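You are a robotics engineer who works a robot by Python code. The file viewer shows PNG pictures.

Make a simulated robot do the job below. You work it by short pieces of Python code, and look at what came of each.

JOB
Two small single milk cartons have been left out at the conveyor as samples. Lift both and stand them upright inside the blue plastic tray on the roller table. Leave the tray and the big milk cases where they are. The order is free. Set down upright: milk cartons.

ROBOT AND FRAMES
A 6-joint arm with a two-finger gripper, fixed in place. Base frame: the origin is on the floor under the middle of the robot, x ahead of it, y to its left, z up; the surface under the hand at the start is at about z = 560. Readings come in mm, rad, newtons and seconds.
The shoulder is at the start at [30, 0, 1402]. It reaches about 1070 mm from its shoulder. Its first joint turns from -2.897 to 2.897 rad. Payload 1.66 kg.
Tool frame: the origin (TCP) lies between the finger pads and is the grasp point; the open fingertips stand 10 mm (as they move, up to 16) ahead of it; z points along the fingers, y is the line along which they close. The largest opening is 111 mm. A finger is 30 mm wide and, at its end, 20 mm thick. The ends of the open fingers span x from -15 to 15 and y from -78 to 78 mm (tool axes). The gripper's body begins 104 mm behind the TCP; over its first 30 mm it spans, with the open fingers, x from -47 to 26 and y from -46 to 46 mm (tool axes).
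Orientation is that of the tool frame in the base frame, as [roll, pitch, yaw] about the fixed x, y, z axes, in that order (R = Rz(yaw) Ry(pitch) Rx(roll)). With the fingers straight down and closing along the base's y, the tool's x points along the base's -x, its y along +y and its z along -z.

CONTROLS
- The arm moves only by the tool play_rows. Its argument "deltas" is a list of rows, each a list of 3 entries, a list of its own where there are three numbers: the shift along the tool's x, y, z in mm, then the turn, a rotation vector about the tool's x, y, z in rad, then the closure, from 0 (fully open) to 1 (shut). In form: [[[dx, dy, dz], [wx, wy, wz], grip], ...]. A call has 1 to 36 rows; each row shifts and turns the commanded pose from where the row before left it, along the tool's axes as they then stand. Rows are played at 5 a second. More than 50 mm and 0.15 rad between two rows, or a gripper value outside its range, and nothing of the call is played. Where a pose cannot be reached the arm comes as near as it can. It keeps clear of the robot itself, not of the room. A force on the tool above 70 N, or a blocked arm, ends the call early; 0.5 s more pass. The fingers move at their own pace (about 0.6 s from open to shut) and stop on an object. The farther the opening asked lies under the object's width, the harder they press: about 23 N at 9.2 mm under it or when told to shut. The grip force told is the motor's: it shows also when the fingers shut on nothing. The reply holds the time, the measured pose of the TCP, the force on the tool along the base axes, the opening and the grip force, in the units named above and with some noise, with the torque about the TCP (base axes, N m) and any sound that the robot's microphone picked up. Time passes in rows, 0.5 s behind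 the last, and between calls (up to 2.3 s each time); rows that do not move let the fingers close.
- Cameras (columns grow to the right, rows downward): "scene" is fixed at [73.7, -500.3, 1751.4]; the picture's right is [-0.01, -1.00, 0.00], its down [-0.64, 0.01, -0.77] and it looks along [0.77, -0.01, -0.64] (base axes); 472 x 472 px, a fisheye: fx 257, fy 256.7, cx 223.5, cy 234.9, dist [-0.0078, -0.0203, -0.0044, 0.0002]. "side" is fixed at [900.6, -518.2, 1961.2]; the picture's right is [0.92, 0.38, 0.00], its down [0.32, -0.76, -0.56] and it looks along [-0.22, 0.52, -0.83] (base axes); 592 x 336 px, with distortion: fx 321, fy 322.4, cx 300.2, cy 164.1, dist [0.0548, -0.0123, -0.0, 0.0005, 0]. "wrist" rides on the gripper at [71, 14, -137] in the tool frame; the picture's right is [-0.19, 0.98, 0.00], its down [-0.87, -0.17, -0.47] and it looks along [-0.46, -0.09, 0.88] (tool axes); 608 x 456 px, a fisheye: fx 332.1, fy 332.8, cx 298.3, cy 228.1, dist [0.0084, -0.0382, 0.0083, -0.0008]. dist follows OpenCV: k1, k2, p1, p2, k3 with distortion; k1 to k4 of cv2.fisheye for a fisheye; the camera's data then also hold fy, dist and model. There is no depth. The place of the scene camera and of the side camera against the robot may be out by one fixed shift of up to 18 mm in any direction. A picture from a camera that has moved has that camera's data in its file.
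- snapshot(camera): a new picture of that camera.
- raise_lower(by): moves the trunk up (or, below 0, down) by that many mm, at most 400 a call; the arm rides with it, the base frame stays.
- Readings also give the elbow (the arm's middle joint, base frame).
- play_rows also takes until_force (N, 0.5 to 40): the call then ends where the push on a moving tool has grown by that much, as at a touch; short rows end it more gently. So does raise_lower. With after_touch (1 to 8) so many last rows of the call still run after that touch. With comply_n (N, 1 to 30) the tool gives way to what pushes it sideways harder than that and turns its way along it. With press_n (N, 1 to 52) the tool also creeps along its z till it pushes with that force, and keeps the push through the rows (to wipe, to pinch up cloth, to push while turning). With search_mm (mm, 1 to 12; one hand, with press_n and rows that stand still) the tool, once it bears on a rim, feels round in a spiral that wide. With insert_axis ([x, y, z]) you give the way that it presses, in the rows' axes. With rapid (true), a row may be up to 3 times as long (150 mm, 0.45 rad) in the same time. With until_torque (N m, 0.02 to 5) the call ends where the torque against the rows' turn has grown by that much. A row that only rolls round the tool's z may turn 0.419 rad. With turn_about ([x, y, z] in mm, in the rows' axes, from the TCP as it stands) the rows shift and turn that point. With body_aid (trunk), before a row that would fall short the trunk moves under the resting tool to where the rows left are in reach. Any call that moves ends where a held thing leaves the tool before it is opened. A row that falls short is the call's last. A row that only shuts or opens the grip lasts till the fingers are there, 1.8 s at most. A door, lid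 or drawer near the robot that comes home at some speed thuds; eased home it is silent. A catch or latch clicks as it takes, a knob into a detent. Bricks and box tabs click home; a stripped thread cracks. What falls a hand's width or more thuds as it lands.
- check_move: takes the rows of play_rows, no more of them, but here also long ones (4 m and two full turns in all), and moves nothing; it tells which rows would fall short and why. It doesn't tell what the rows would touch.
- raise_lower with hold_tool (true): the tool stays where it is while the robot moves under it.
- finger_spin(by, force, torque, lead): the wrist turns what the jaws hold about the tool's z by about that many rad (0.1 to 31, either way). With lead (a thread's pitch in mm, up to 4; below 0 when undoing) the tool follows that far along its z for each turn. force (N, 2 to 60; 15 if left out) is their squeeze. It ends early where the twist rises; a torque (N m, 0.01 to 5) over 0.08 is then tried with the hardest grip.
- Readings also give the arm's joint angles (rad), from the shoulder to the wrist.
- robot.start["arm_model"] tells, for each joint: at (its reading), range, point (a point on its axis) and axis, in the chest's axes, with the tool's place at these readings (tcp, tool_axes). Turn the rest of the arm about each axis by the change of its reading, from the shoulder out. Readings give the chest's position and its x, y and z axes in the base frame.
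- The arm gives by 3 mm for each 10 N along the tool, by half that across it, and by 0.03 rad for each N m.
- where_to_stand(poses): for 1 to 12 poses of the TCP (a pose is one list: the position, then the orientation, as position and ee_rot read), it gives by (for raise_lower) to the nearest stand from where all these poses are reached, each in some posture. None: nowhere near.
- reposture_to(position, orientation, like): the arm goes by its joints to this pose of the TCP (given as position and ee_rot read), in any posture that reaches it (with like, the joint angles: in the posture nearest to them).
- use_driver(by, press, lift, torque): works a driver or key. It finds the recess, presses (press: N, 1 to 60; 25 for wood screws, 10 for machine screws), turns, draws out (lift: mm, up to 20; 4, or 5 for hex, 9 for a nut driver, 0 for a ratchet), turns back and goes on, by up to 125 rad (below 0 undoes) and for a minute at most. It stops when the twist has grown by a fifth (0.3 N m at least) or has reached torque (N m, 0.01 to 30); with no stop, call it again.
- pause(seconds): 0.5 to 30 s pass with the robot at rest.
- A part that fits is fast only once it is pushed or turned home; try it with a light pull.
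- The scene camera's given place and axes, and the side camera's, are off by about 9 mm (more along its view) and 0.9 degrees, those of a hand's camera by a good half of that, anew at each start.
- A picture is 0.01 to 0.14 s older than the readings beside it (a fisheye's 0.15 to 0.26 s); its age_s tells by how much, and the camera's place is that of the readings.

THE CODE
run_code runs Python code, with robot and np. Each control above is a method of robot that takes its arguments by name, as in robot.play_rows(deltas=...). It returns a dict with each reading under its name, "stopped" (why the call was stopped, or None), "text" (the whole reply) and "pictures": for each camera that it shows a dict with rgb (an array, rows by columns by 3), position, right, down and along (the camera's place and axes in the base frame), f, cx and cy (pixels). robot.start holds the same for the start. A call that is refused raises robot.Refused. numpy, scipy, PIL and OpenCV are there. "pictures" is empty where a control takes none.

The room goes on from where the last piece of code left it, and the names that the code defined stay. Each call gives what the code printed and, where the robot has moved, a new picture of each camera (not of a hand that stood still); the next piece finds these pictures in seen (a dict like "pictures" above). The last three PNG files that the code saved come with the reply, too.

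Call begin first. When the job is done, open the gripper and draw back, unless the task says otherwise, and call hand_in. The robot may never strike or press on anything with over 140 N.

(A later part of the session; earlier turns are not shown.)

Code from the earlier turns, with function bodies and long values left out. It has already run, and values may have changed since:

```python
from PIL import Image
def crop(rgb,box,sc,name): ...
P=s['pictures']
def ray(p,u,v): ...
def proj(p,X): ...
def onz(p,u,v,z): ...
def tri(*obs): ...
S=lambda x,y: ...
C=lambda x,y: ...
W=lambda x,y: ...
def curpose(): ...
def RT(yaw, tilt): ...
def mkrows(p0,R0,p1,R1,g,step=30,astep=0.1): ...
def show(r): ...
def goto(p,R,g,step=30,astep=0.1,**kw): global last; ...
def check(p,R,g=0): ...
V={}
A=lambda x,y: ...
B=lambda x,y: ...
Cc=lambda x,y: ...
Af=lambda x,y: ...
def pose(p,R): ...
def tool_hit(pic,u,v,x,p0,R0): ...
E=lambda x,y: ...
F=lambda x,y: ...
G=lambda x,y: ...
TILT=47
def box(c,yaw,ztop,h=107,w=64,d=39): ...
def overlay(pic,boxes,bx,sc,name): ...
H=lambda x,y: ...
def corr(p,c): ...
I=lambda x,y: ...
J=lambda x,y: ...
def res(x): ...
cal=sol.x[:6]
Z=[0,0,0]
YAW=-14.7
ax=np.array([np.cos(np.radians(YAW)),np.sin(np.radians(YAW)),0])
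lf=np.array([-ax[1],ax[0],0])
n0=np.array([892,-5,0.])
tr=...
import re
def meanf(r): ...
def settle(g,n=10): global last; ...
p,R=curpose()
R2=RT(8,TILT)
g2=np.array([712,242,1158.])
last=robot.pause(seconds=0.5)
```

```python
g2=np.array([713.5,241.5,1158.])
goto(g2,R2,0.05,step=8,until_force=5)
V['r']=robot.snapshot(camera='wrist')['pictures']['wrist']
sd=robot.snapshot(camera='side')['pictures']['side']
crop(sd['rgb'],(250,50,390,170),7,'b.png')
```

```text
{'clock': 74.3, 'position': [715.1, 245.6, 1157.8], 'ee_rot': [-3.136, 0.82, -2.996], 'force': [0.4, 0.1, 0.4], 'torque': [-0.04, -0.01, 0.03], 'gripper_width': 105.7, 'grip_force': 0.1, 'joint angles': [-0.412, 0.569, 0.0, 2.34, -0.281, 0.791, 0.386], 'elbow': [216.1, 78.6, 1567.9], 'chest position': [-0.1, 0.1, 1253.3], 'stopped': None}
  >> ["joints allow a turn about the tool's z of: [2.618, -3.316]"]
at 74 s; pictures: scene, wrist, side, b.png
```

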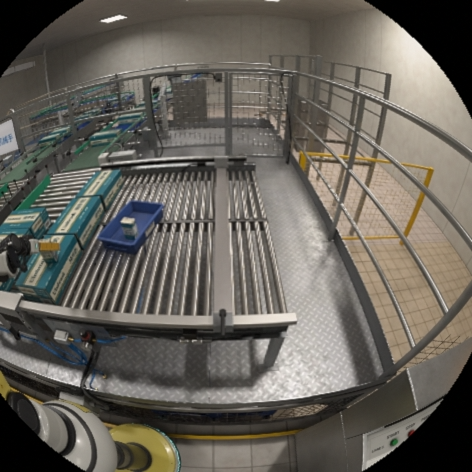

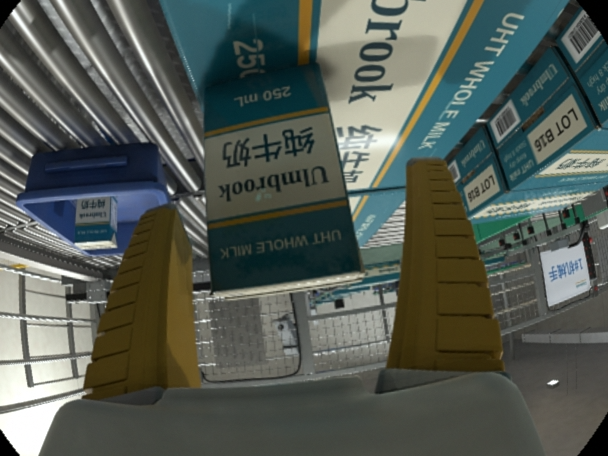

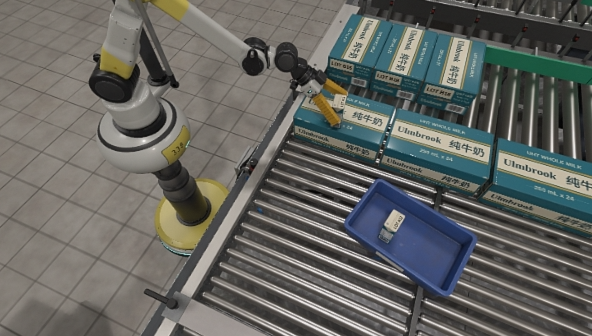

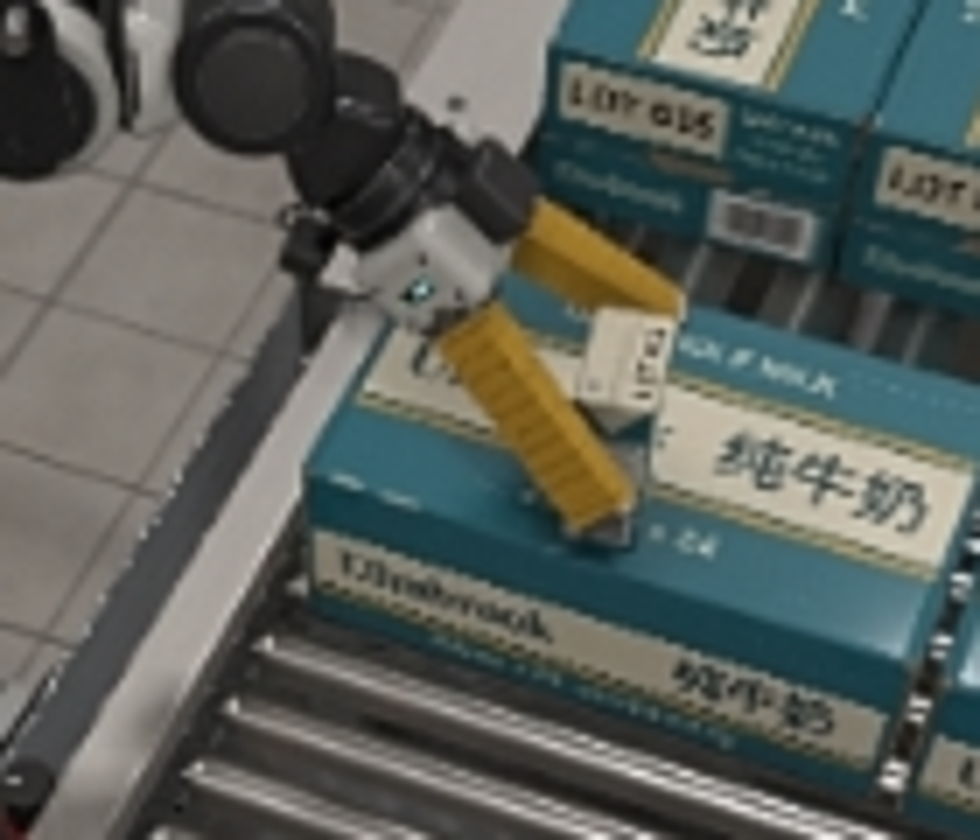

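```python
last=robot.play_rows(deltas=[[[0,-3,0],Z,0.15],[Z,Z,0.2],[Z,Z,0.32],[Z,Z,0.38],[Z,Z,0.42],[Z,Z,0.46],[Z,Z,0.50],[Z,Z,0.50],[Z,Z,0.50],[Z,Z,0.50]]);show(last)
V['s']=robot.snapshot(camera='wrist')['pictures']['wrist']
assert 58<last['gripper_width']<66 and last['grip_force']>8
pg,Rg=curpose(); tilt_g=np.degrees(last['ee_rot'][1])
goto(pg+[0,0,30],Rg,0.5,step=8)
goto(pg+[0,0,90],Rg,0.5,step=20)
last=robot.pause(seconds=0.7);show(last)
V['t']=robot.snapshot(camera='wrist')['pictures']['wrist']
Image.fromarray(np.hstack([V[k]['rgb'][30:330,170:420] for k in 'nst'])).resize((1500,600),Image.BICUBIC).save('a.png')
```

```text
{'clock': 76.5, 'position': [714.7, 241.2, 1158.7], 'ee_rot': [-3.139, 0.818, -2.998], 'force': [-0.2, 0.5, 0.1], 'torque': [-0.01, 0.01, -0.02], 'gripper_width': 61.8, 'grip_force': 12.8, 'joint angles': [-0.407, 0.565, 0.0, 2.342, -0.276, 0.789, 0.379], 'elbow': [213.8, 78.8, 1570.4], 'chest position': [-0.2, 0.1, 1253.3], 'stopped': None}
  >> ['mean force: [-0.17, 0.02, 0.14]', "joints allow a turn about the tool's z of: [2.618, -3.316]"]
{'clock': 77.8, 'position': [714.1, 244.0, 1188.6], 'ee_rot': [-3.135, 0.826, -2.995], 'force': [0.6, -0.8, -2.2], 'torque': [0.0, -0.02, 0.0], 'gripper_width': 61.8, 'grip_force': 13.1, 'joint angles': [-0.41, 0.51, 0.0, 2.269, -0.284, 0.784, 0.386], 'elbow': [198.2, 72.5, 1580.6], 'chest position': [0.2, 0.3, 1253.3], 'stopped': None}
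  >> ["joints allow a turn about the tool's z of: [2.618, -3.316]"]
{'clock': 79.0, 'position': [715.2, 238.7, 1247.5], 'ee_rot': [-3.136, 0.817, -2.997], 'force': [0.6, -1.0, -2.4], 'torque': [-0.02, -0.02, -0.01], 'gripper_width': 61.8, 'grip_force': 12.7, 'joint angles': [-0.4, 0.414, 0.0, 2.107, -0.271, 0.789, 0.37], 'elbow': [167.5, 57.9, 1596.8], 'chest position': [-0.0, 0.1, 1253.3], 'stopped': None}
  >> ["joints allow a turn about the tool's z of: [2.618, -3.316]"]
{'clock': 79.7, 'position': [714.7, 238.9, 1248.0], 'ee_rot': [-3.136, 0.817, -2.997], 'force': [0.3, 0.8, -3.0], 'torque': [-0.01, -0.06, 0.02], 'gripper_width': 61.8, 'grip_force': 13.6, 'joint angles': [-0.401, 0.412, 0.0, 2.107, -0.272, 0.789, 0.37], 'elbow': [169.3, 57.4, 1594.4], 'chest position': [-0.0, 0.2, 1253.3], 'stopped': None}
  >> ['mean force: [0.1, 0.07, -2.52]']
at 80 s; pictures: scene, wrist, side, a.png
```

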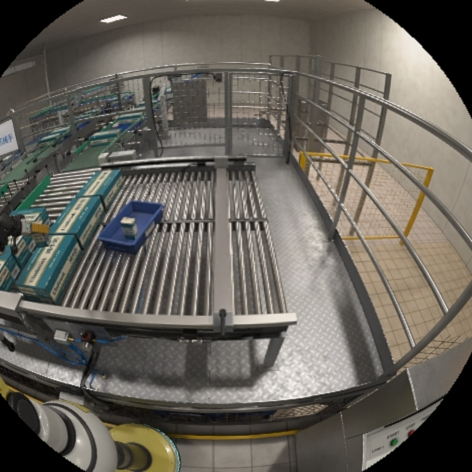

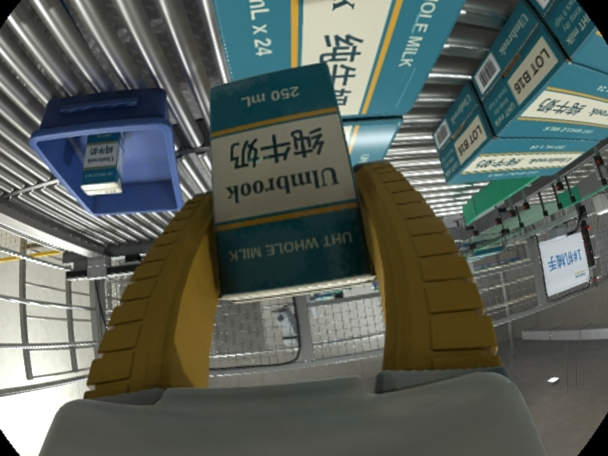

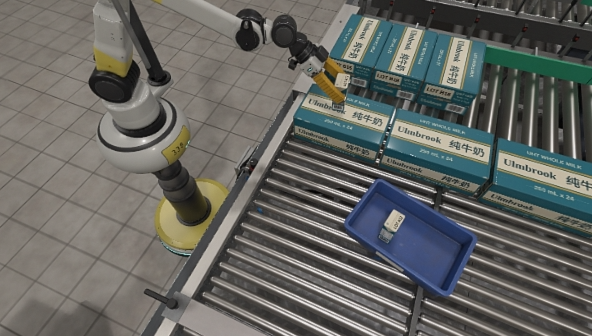

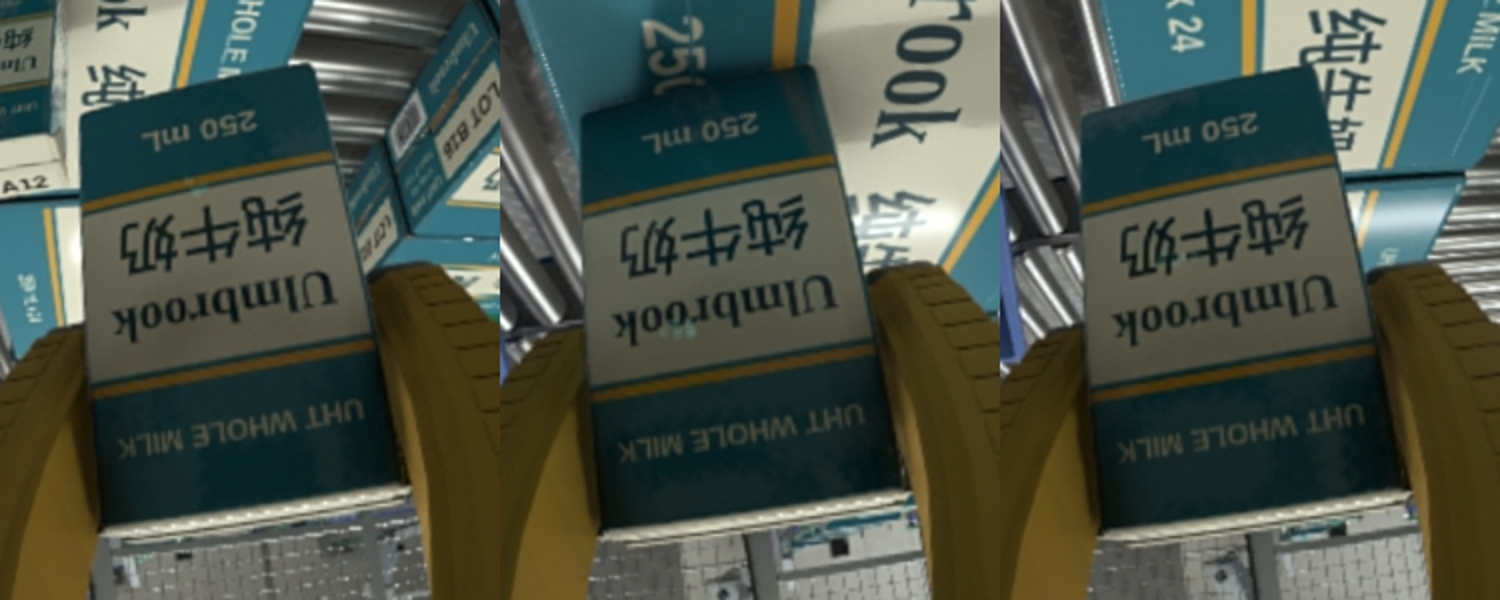

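```python
Rp=RT(YAW,tilt_g); d2=n0+49*ax+15*lf
goto([790,20,1248],RT(-5,tilt_g),0.5,step=25,astep=0.05)
goto(d2+[0,0,1185],Rp,0.5,step=20,astep=0.05)
last=robot.pause(seconds=0.5);show(last)
V['u']=robot.snapshot(camera='wrist')['pictures']['wrist']
overlay(corr(V['u'],cal),[tr,box([996.5,-46.4],YAW,1074,105,62,38)],(0,0,608,456),2,'a.png')
print(d2)
```

```text
{'clock': 82.1, 'position': [789.7, 21.4, 1246.7], 'ee_rot': [3.136, 0.815, 3.055], 'force': [0.7, 0.6, -1.7], 'torque': [-0.03, -0.02, -0.01], 'gripper_width': 61.8, 'grip_force': 13.1, 'joint angles': [-0.061, 0.489, 0.0, 2.073, -0.145, 0.768, 0.204], 'elbow': [203.8, 12.0, 1583.3], 'chest position': [-0.1, 0.2, 1253.3], 'stopped': None}
  >> ["joints allow a turn about the tool's z of: [2.793, -3.142]"]
{'clock': 84.4, 'position': [946.5, -4.9, 1185.9], 'ee_rot': [-3.138, 0.818, 2.888], 'force': [-0.4, -1.1, -4.0], 'torque': [-0.03, -0.03, -0.02], 'gripper_width': 61.8, 'grip_force': 12.6, 'joint angles': [-0.056, 0.984, 0.0, 1.874, -0.316, 0.805, 0.438], 'elbow': [341.3, 18.5, 1458.4], 'chest position': [-0.3, 0.1, 1253.3], 'stopped': None}
  >> ["joints allow a turn about the tool's z of: [2.443, -3.316]"]
{'clock': 84.9, 'position': [946.4, -4.9, 1185.9], 'ee_rot': [-3.138, 0.816, 2.888], 'force': [0.0, 0.7, -3.2], 'torque': [0.0, -0.03, 0.0], 'gripper_width': 61.8, 'grip_force': 12.5, 'joint angles': [-0.056, 0.984, 0.0, 1.874, -0.316, 0.805, 0.438], 'elbow': [341.6, 19.4, 1462.5], 'chest position': [-0.0, 0.1, 1253.3], 'stopped': None}
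  >> ['mean force: [0.07, 0.03, -2.2]']
[943.202  -2.925   0.   ]
at 85 s; pictures: scene, wrist, side, a.png
```

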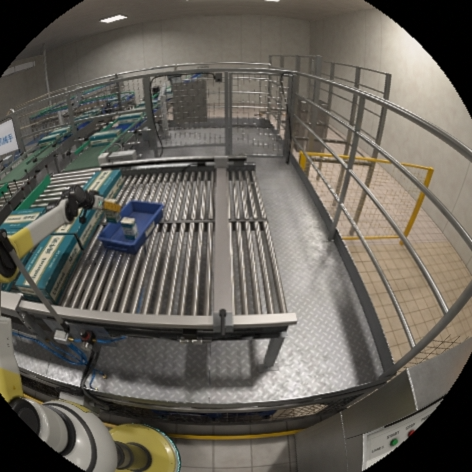

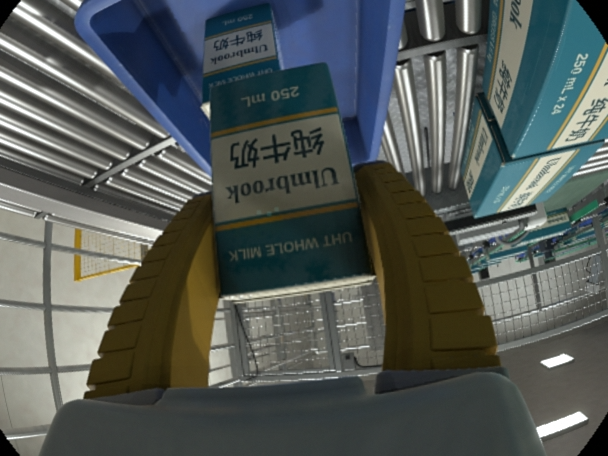

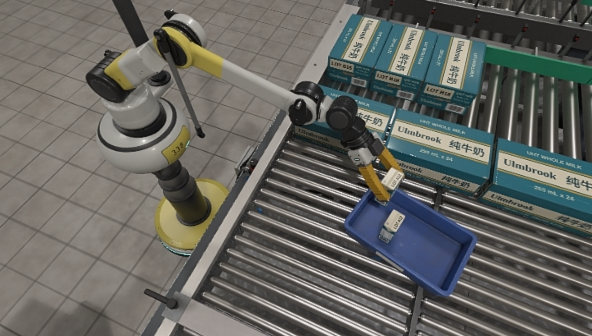

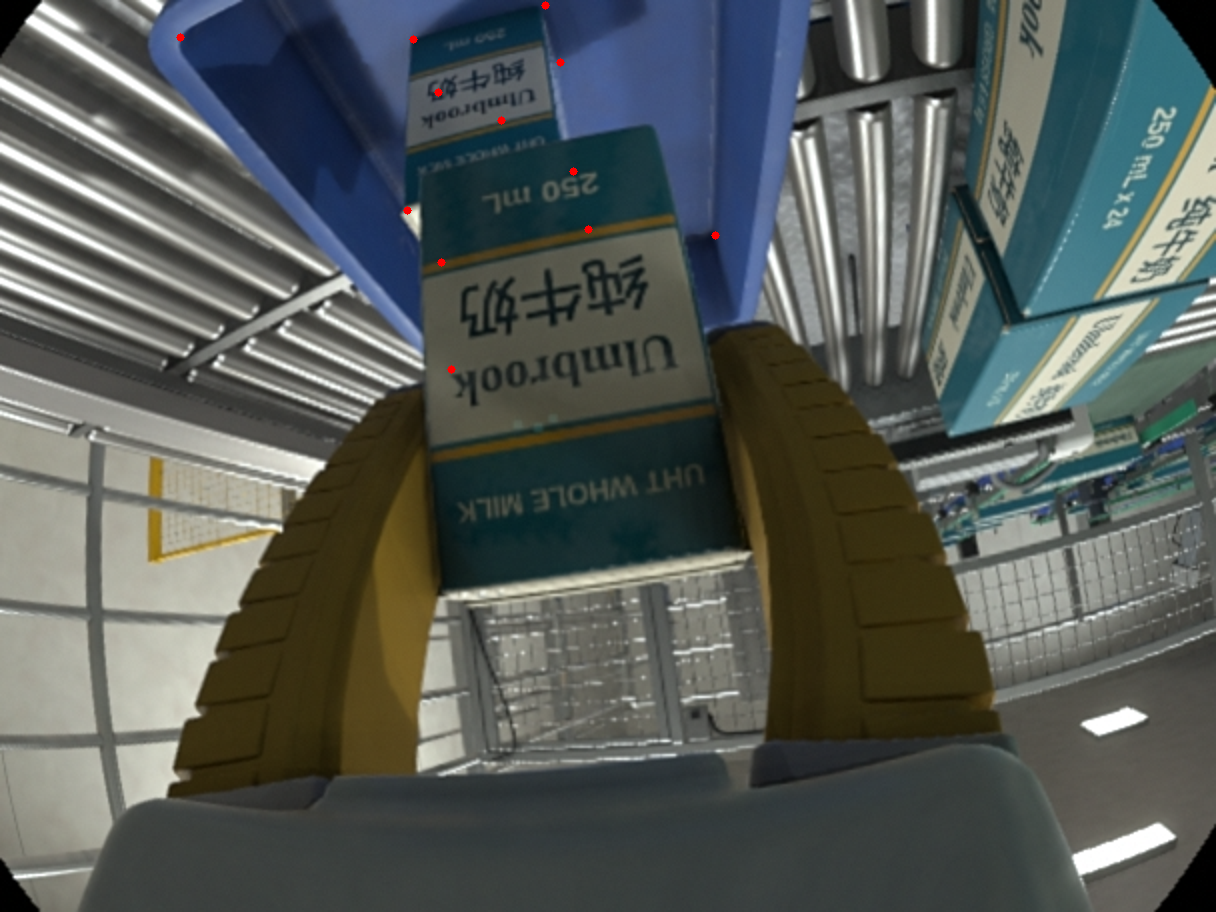

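```python
goto(d2+[0,0,1120],Rp,0.5,step=10,until_force=4)
assert not last['stopped']
goto(d2+[0,0,1056],Rp,0.5,step=6,until_force=4)
assert not last['stopped']
p,R=curpose()
goto([p[0],p[1],1038],R,0.5,step=1.5,until_force=2.5)
last=robot.pause(seconds=0.8);show(last)
if meanf(last)[2]<-0.6: settle(0.5,5)
sd=robot.snapshot(camera='side')['pictures']['side']
crop(sd['rgb'],(320,130,480,300),6,'b.png')
```

```text
{'clock': 88.0, 'position': [943.2, -2.6, 1120.0], 'ee_rot': [-3.138, 0.816, 2.888], 'force': [-0.1, 0.6, -2.6], 'torque': [-0.01, -0.04, 0.0], 'gripper_width': 61.8, 'grip_force': 13.2, 'joint angles': [-0.059, 1.056, 0.0, 2.011, -0.319, 0.806, 0.443], 'elbow': [355.2, 20.9, 1441.4], 'chest position': [0.1, 0.1, 1253.3], 'stopped': None}
  >> ["joints allow a turn about the tool's z of: [2.443, -3.316]"]
{'clock': 91.1, 'position': [944.3, -2.2, 1054.4], 'ee_rot': [-3.142, 0.823, 2.887], 'force': [-0.7, 0.2, -2.5], 'torque': [0.01, 0.03, 0.01], 'gripper_width': 61.8, 'grip_force': 13.0, 'joint angles': [-0.061, 1.155, 0.0, 2.119, -0.325, 0.799, 0.45], 'elbow': [372.9, 23.2, 1404.8], 'chest position': [0.1, 0.1, 1253.3], 'stopped': None}
  >> ["joints allow a turn about the tool's z of: [2.443, -3.316]"]
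{'clock': 93.5, 'position': [942.4, -1.3, 1042.8], 'ee_rot': [-3.142, 0.823, 2.887], 'force': [0.6, 0.4, -3.0], 'torque': [0.01, -0.03, -0.01], 'gripper_width': 61.8, 'grip_force': 12.2, 'joint angles': [-0.061, 1.171, 0.0, 2.135, -0.325, 0.799, 0.449], 'elbow': [373.6, 20.5, 1401.0], 'chest position': [-0.0, 0.1, 1253.3], 'stopped': "stopped in row 9: the force on the tool changed by as much as was asked; the commanded pose now lies on the row's line, as far along as the tool got"}
  >> ["joints allow a turn about the tool's z of: [2.443, -3.316]", "stopped in row 9: the force on the tool changed by as much as was asked; the commanded pose now lies on the row's line, as far along as the tool got"]
{'clock': 94.3, 'position': [942.5, -1.3, 1042.8], 'ee_rot': [-3.142, 0.823, 2.887], 'force': [0.3, 0.7, -3.4], 'torque': [0.03, -0.01, 0.0], 'gripper_width': 61.8, 'grip_force': 12.5, 'joint angles': [-0.061, 1.171, 0.0, 2.135, -0.325, 0.798, 0.449], 'elbow': [373.6, 20.5, 1401.0], 'chest position': [0.1, 0.1, 1253.3], 'stopped': None}
  >> ['mean force: [0.16, 0.04, -2.98]']
[942.5, -1.3, 1042.8] [ 0.36 -0.15 -2.62]
[942.7, -1.3, 1042.5] [-0.14 -0.03 -1.11]
[942.9, -1.8, 1043.2] [2.69 1.07 5.52]
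at 97 s; pictures: scene, wrist, side, b.png
```

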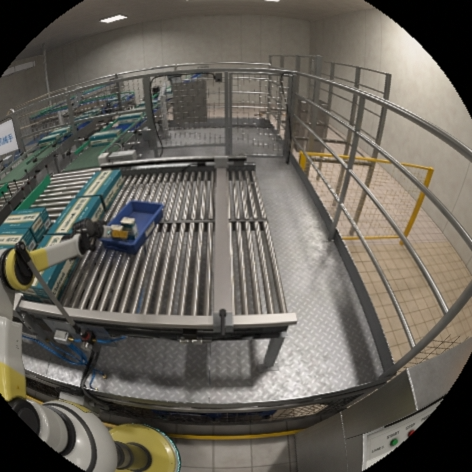

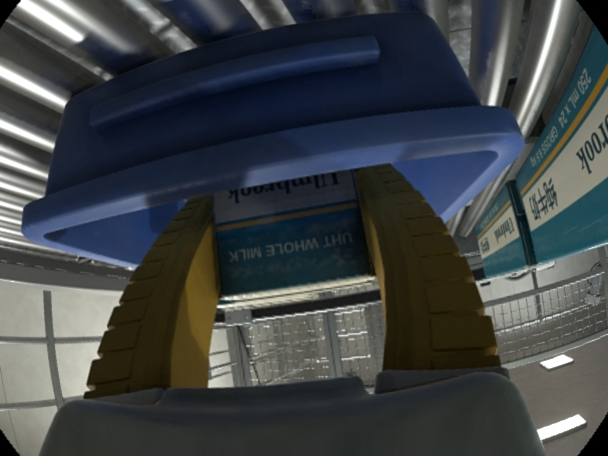

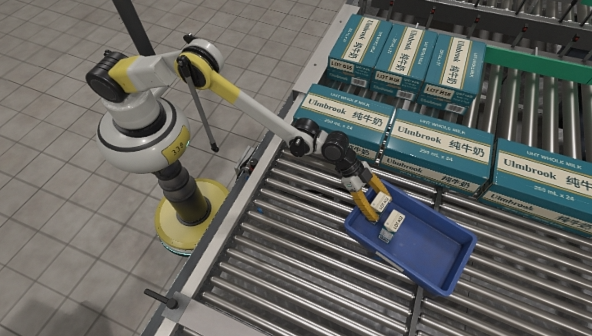

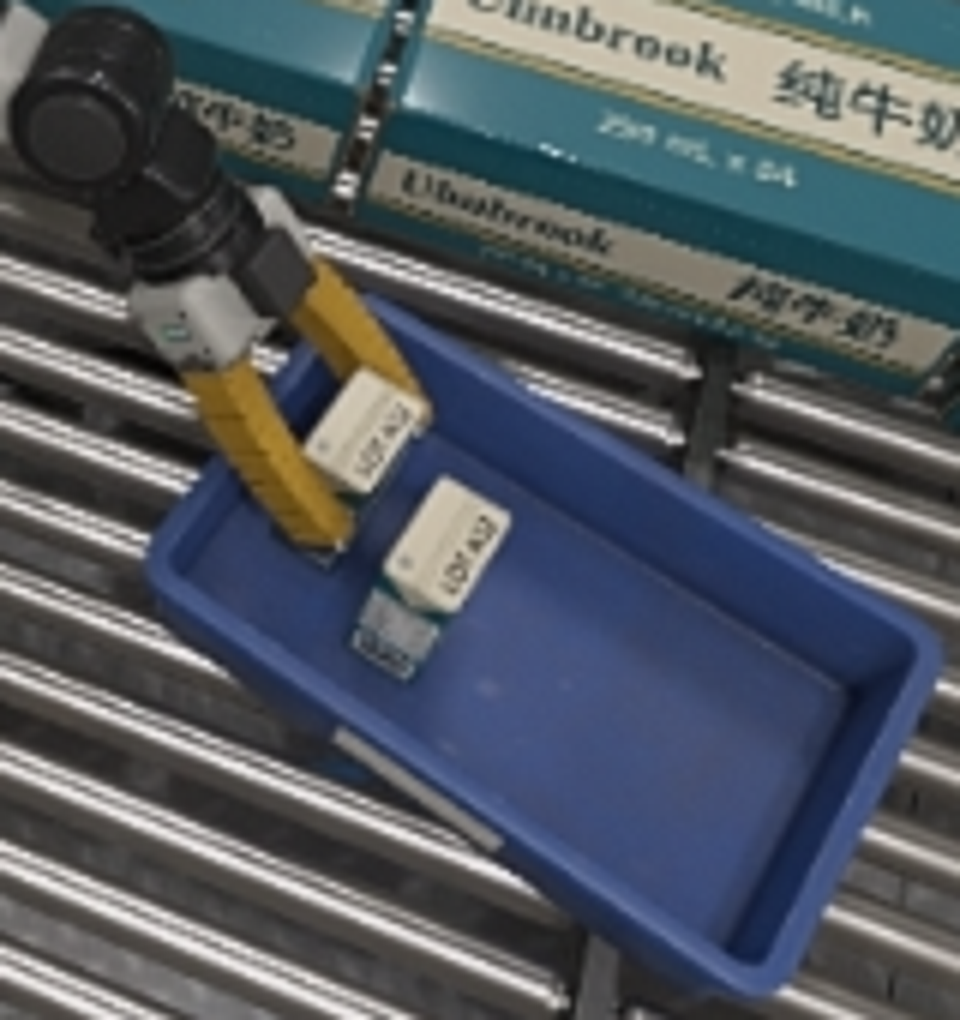

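```python
_,R=curpose()
up=[float(a) for a in R.inv().apply([0,0,0.7])]
last=robot.play_rows(deltas=[[up,Z,0.5],[Z,Z,0.44],[Z,Z,0.38],[Z,Z,0.3],[Z,Z,0.2],[Z,Z,0.2],[Z,Z,0.2]]);show(last)
assert last['gripper_width']>82
p,R=curpose()
goto(p-R.apply([0,0,40])+[0,0,45],R,0.2,step=10,until_force=6)
assert not last['stopped']
goto(p-R.apply([0,0,100])+[0,0,100],R,0.2,step=20)
goto([800,-10,1280],RT(-10,20),0,step=30)
last=robot.pause(seconds=2);show(last)
V['v']=robot.snapshot(camera='wrist')['pictures']['wrist']
overlay(corr(V['v'],cal),[tr[:3],box([996.5,-46.4],YAW,1074,105,62,38)[:4],box([942.7,-1.5],YAW,1073,105,62,38)[:4]],(170,60,450,330),4,'a.png')
sd=robot.snapshot(camera='side')['pictures']['side']
Image.fromarray(np.hstack([P['side']['rgb'][0:310,280:520],sd['rgb'][0:310,280:520]])).resize((1440,930),Image.BICUBIC).save('b.png')
sd=robot.snapshot(camera='scene')['pictures']['scene']
crop(sd['rgb'],(70,180,180,270),9,'c.png')
```

```text
{'clock': 99.3, 'position': [941.5, -2.9, 1041.0], 'ee_rot': [3.14, 0.823, 2.886], 'force': [-0.1, 0.0, -0.1], 'torque': [-0.01, -0.01, -0.02], 'gripper_width': 88.7, 'grip_force': 0.9, 'joint angles': [-0.059, 1.173, 0.0, 2.14, -0.321, 0.798, 0.447], 'elbow': [371.6, 21.4, 1393.8], 'chest position': [-0.2, 0.1, 1253.3], 'stopped': None}
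  >> ['mean force: [0.06, 0.02, 0.63]', "joints allow a turn about the tool's z of: [2.443, -3.316]"]
{'clock': 102.9, 'position': [915.1, 6.0, 1114.4], 'ee_rot': [3.14, 0.823, 2.886], 'force': [0.8, -0.3, 0.3], 'torque': [-0.05, 0.02, -0.01], 'gripper_width': 88.7, 'grip_force': 0.5, 'joint angles': [-0.073, 0.984, 0.0, 2.107, -0.333, 0.803, 0.463], 'elbow': [339.4, 22.1, 1462.5], 'chest position': [0.1, 0.1, 1253.3], 'stopped': None}
  >> ["joints allow a turn about the tool's z of: [2.443, -3.491]"]
{'clock': 104.6, 'position': [869.4, 14.6, 1209.6], 'ee_rot': [3.14, 0.823, 2.886], 'force': [-0.4, 0.3, 0.5], 'torque': [0.0, 0.0, -0.04], 'gripper_width': 88.7, 'grip_force': 0.6, 'joint angles': [-0.093, 0.742, 0.0, 2.019, -0.349, 0.81, 0.489], 'elbow': [283.4, 21.1, 1529.1], 'chest position': [-0.0, 0.1, 1253.3], 'stopped': None}
  >> ["joints allow a turn about the tool's z of: [2.443, -3.491]"]
{'clock': 106.1, 'position': [800.2, -11.1, 1279.3], 'ee_rot': [-3.139, 0.353, 2.958], 'force': [1.6, -0.1, -0.5], 'torque': [0.05, 0.02, 0.01], 'gripper_width': 110.8, 'grip_force': 0.1, 'joint angles': [-0.009, 0.696, 0.0, 1.646, -0.07, 1.225, 0.201], 'elbow': [268.4, 0.3, 1540.7], 'chest position': [0.1, 0.1, 1253.3], 'stopped': None}
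  >> ["joints allow a turn about the tool's z of: [2.793, -3.142]"]
{'clock': 108.1, 'position': [800.2, -11.0, 1279.2], 'ee_rot': [-3.139, 0.353, 2.958], 'force': [0.2, -0.5, 0.2], 'torque': [0.03, 0.02, -0.01], 'gripper_width': 110.8, 'grip_force': 0.1, 'joint angles': [-0.009, 0.698, 0.0, 1.646, -0.072, 1.225, 0.202], 'elbow': [268.4, 0.3, 1540.7], 'chest position': [-0.2, 0.1, 1253.3], 'stopped': None}
  >> ['mean force: [0.13, -0.02, 0.09]']
at 108 s; pictures: scene, wrist, side, a.png, b.png, c.png
```

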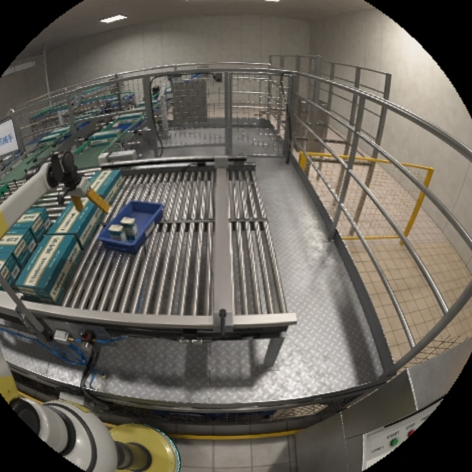

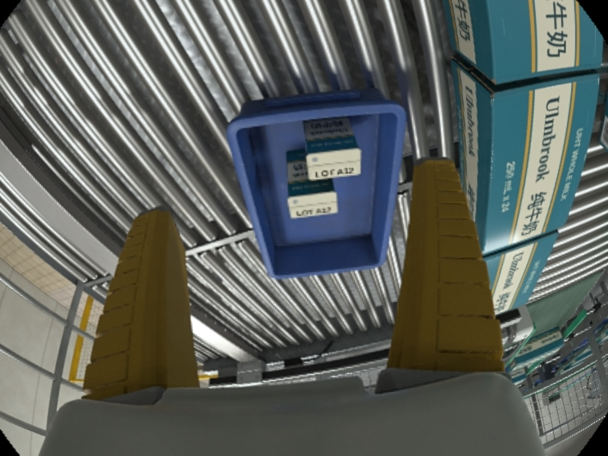

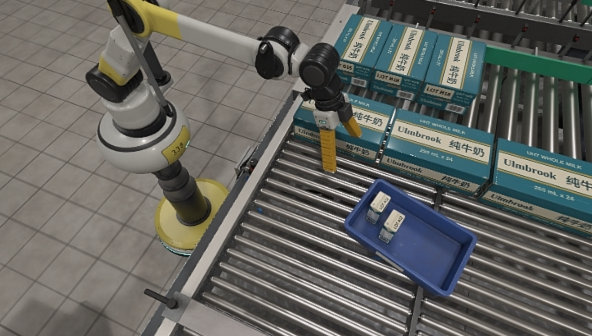

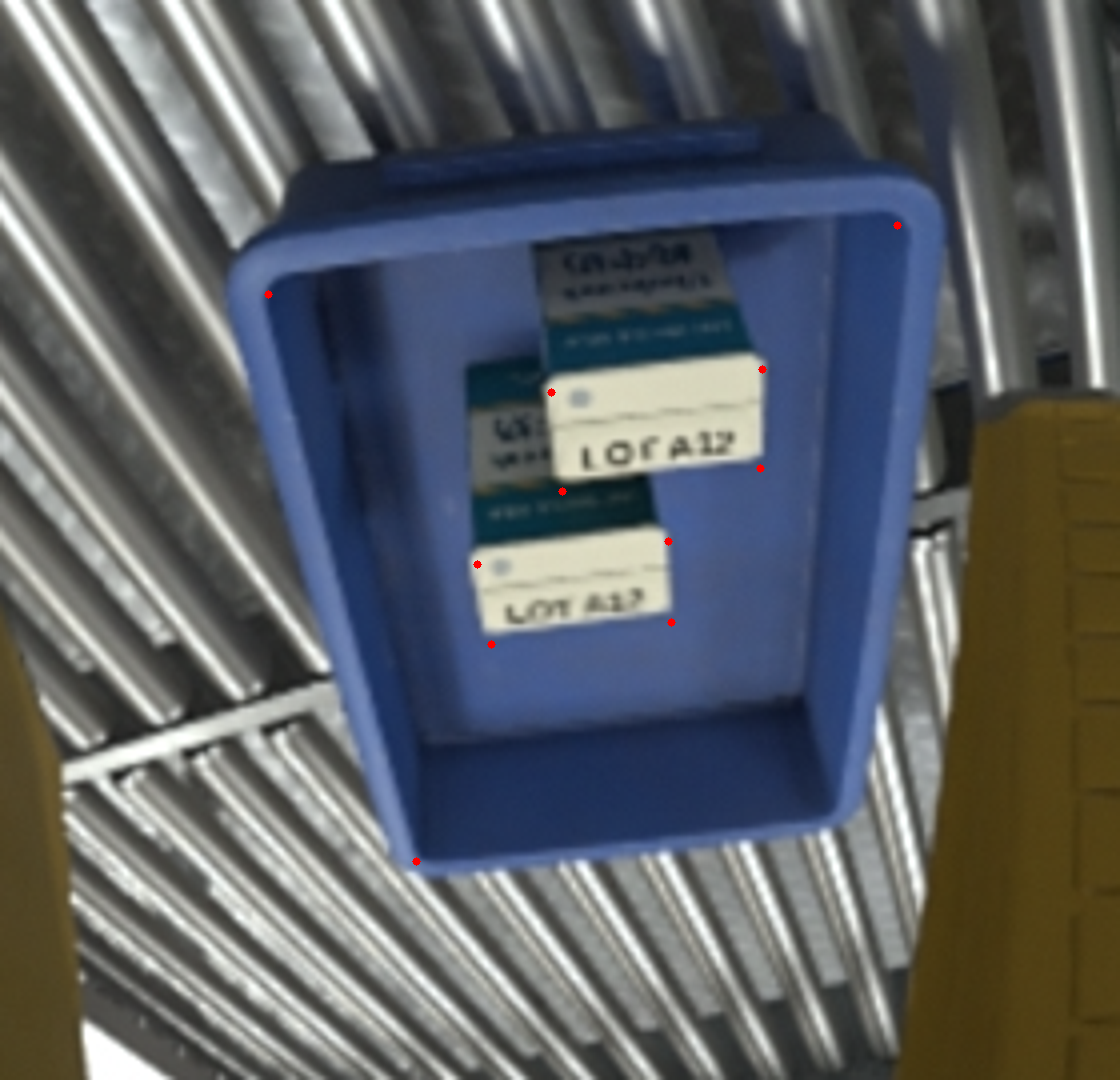

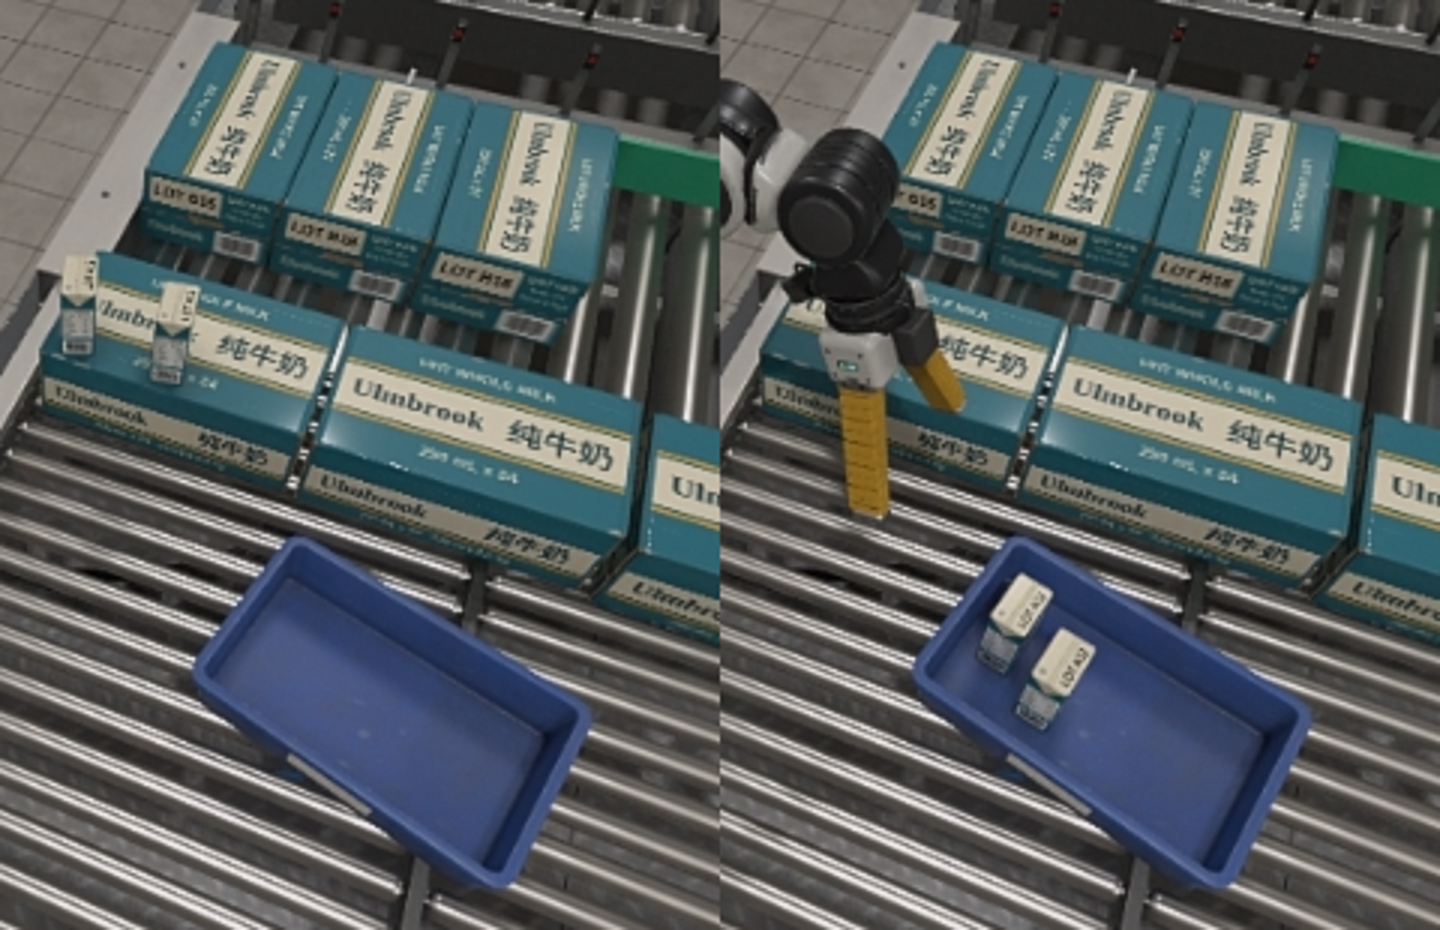

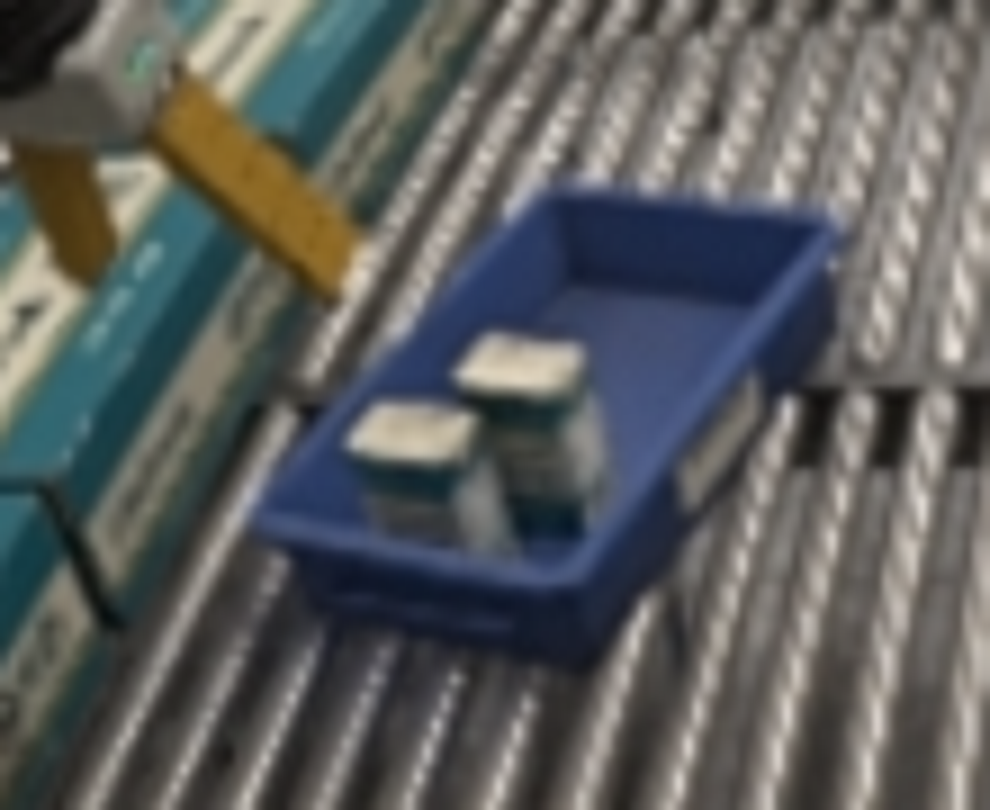

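```python
goto([600,-100,1330],RT(-5,20),0,step=35)
last=robot.pause(seconds=2);show(last)
```

```text
{'clock': 109.9, 'position': [601.0, -100.5, 1329.9], 'ee_rot': [3.131, 0.346, 3.054], 'force': [0.3, 0.5, 0.5], 'torque': [-0.02, 0.03, -0.02], 'gripper_width': 110.8, 'grip_force': 0.1, 'joint angles': [0.194, 0.148, 0.0, 1.738, 0.049, 1.23, -0.115], 'elbow': [82.2, -11.4, 1622.7], 'chest position': [0.2, 0.2, 1253.3], 'stopped': None}
  >> ["joints allow a turn about the tool's z of: [3.142, -2.793]"]
{'clock': 111.9, 'position': [601.1, -100.3, 1330.0], 'ee_rot': [3.134, 0.342, 3.053], 'force': [-0.2, -0.1, 0.0], 'torque': [-0.03, 0.01, 0.02], 'gripper_width': 110.8, 'grip_force': 0.0, 'joint angles': [0.192, 0.15, 0.0, 1.738, 0.045, 1.232, -0.113], 'elbow': [87.2, -11.7, 1624.9], 'chest position': [-0.2, 0.1, 1253.3], 'stopped': None}
  >> ['mean force: [0.1, -0.03, 0.18]']
at 112 s; pictures: scene, wrist, side
```

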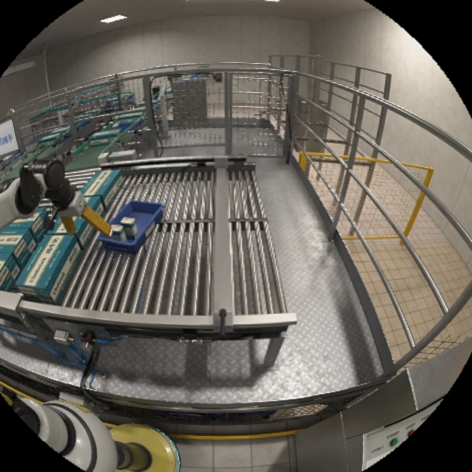

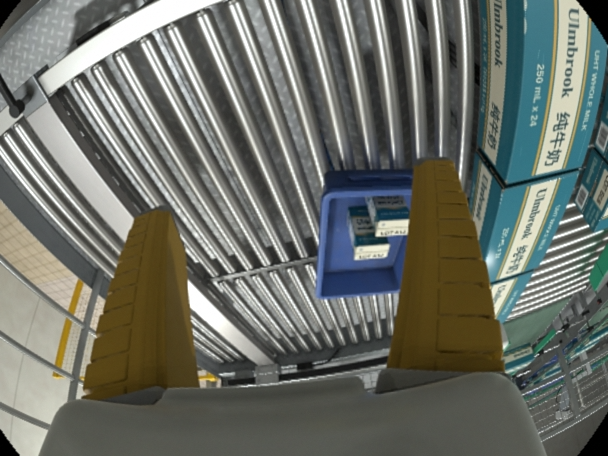

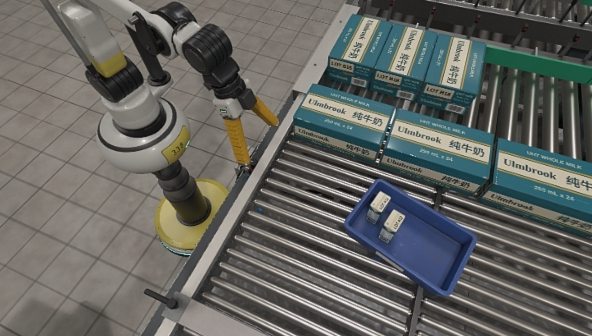

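Request:
hand_in()

```text
Handed in.
```

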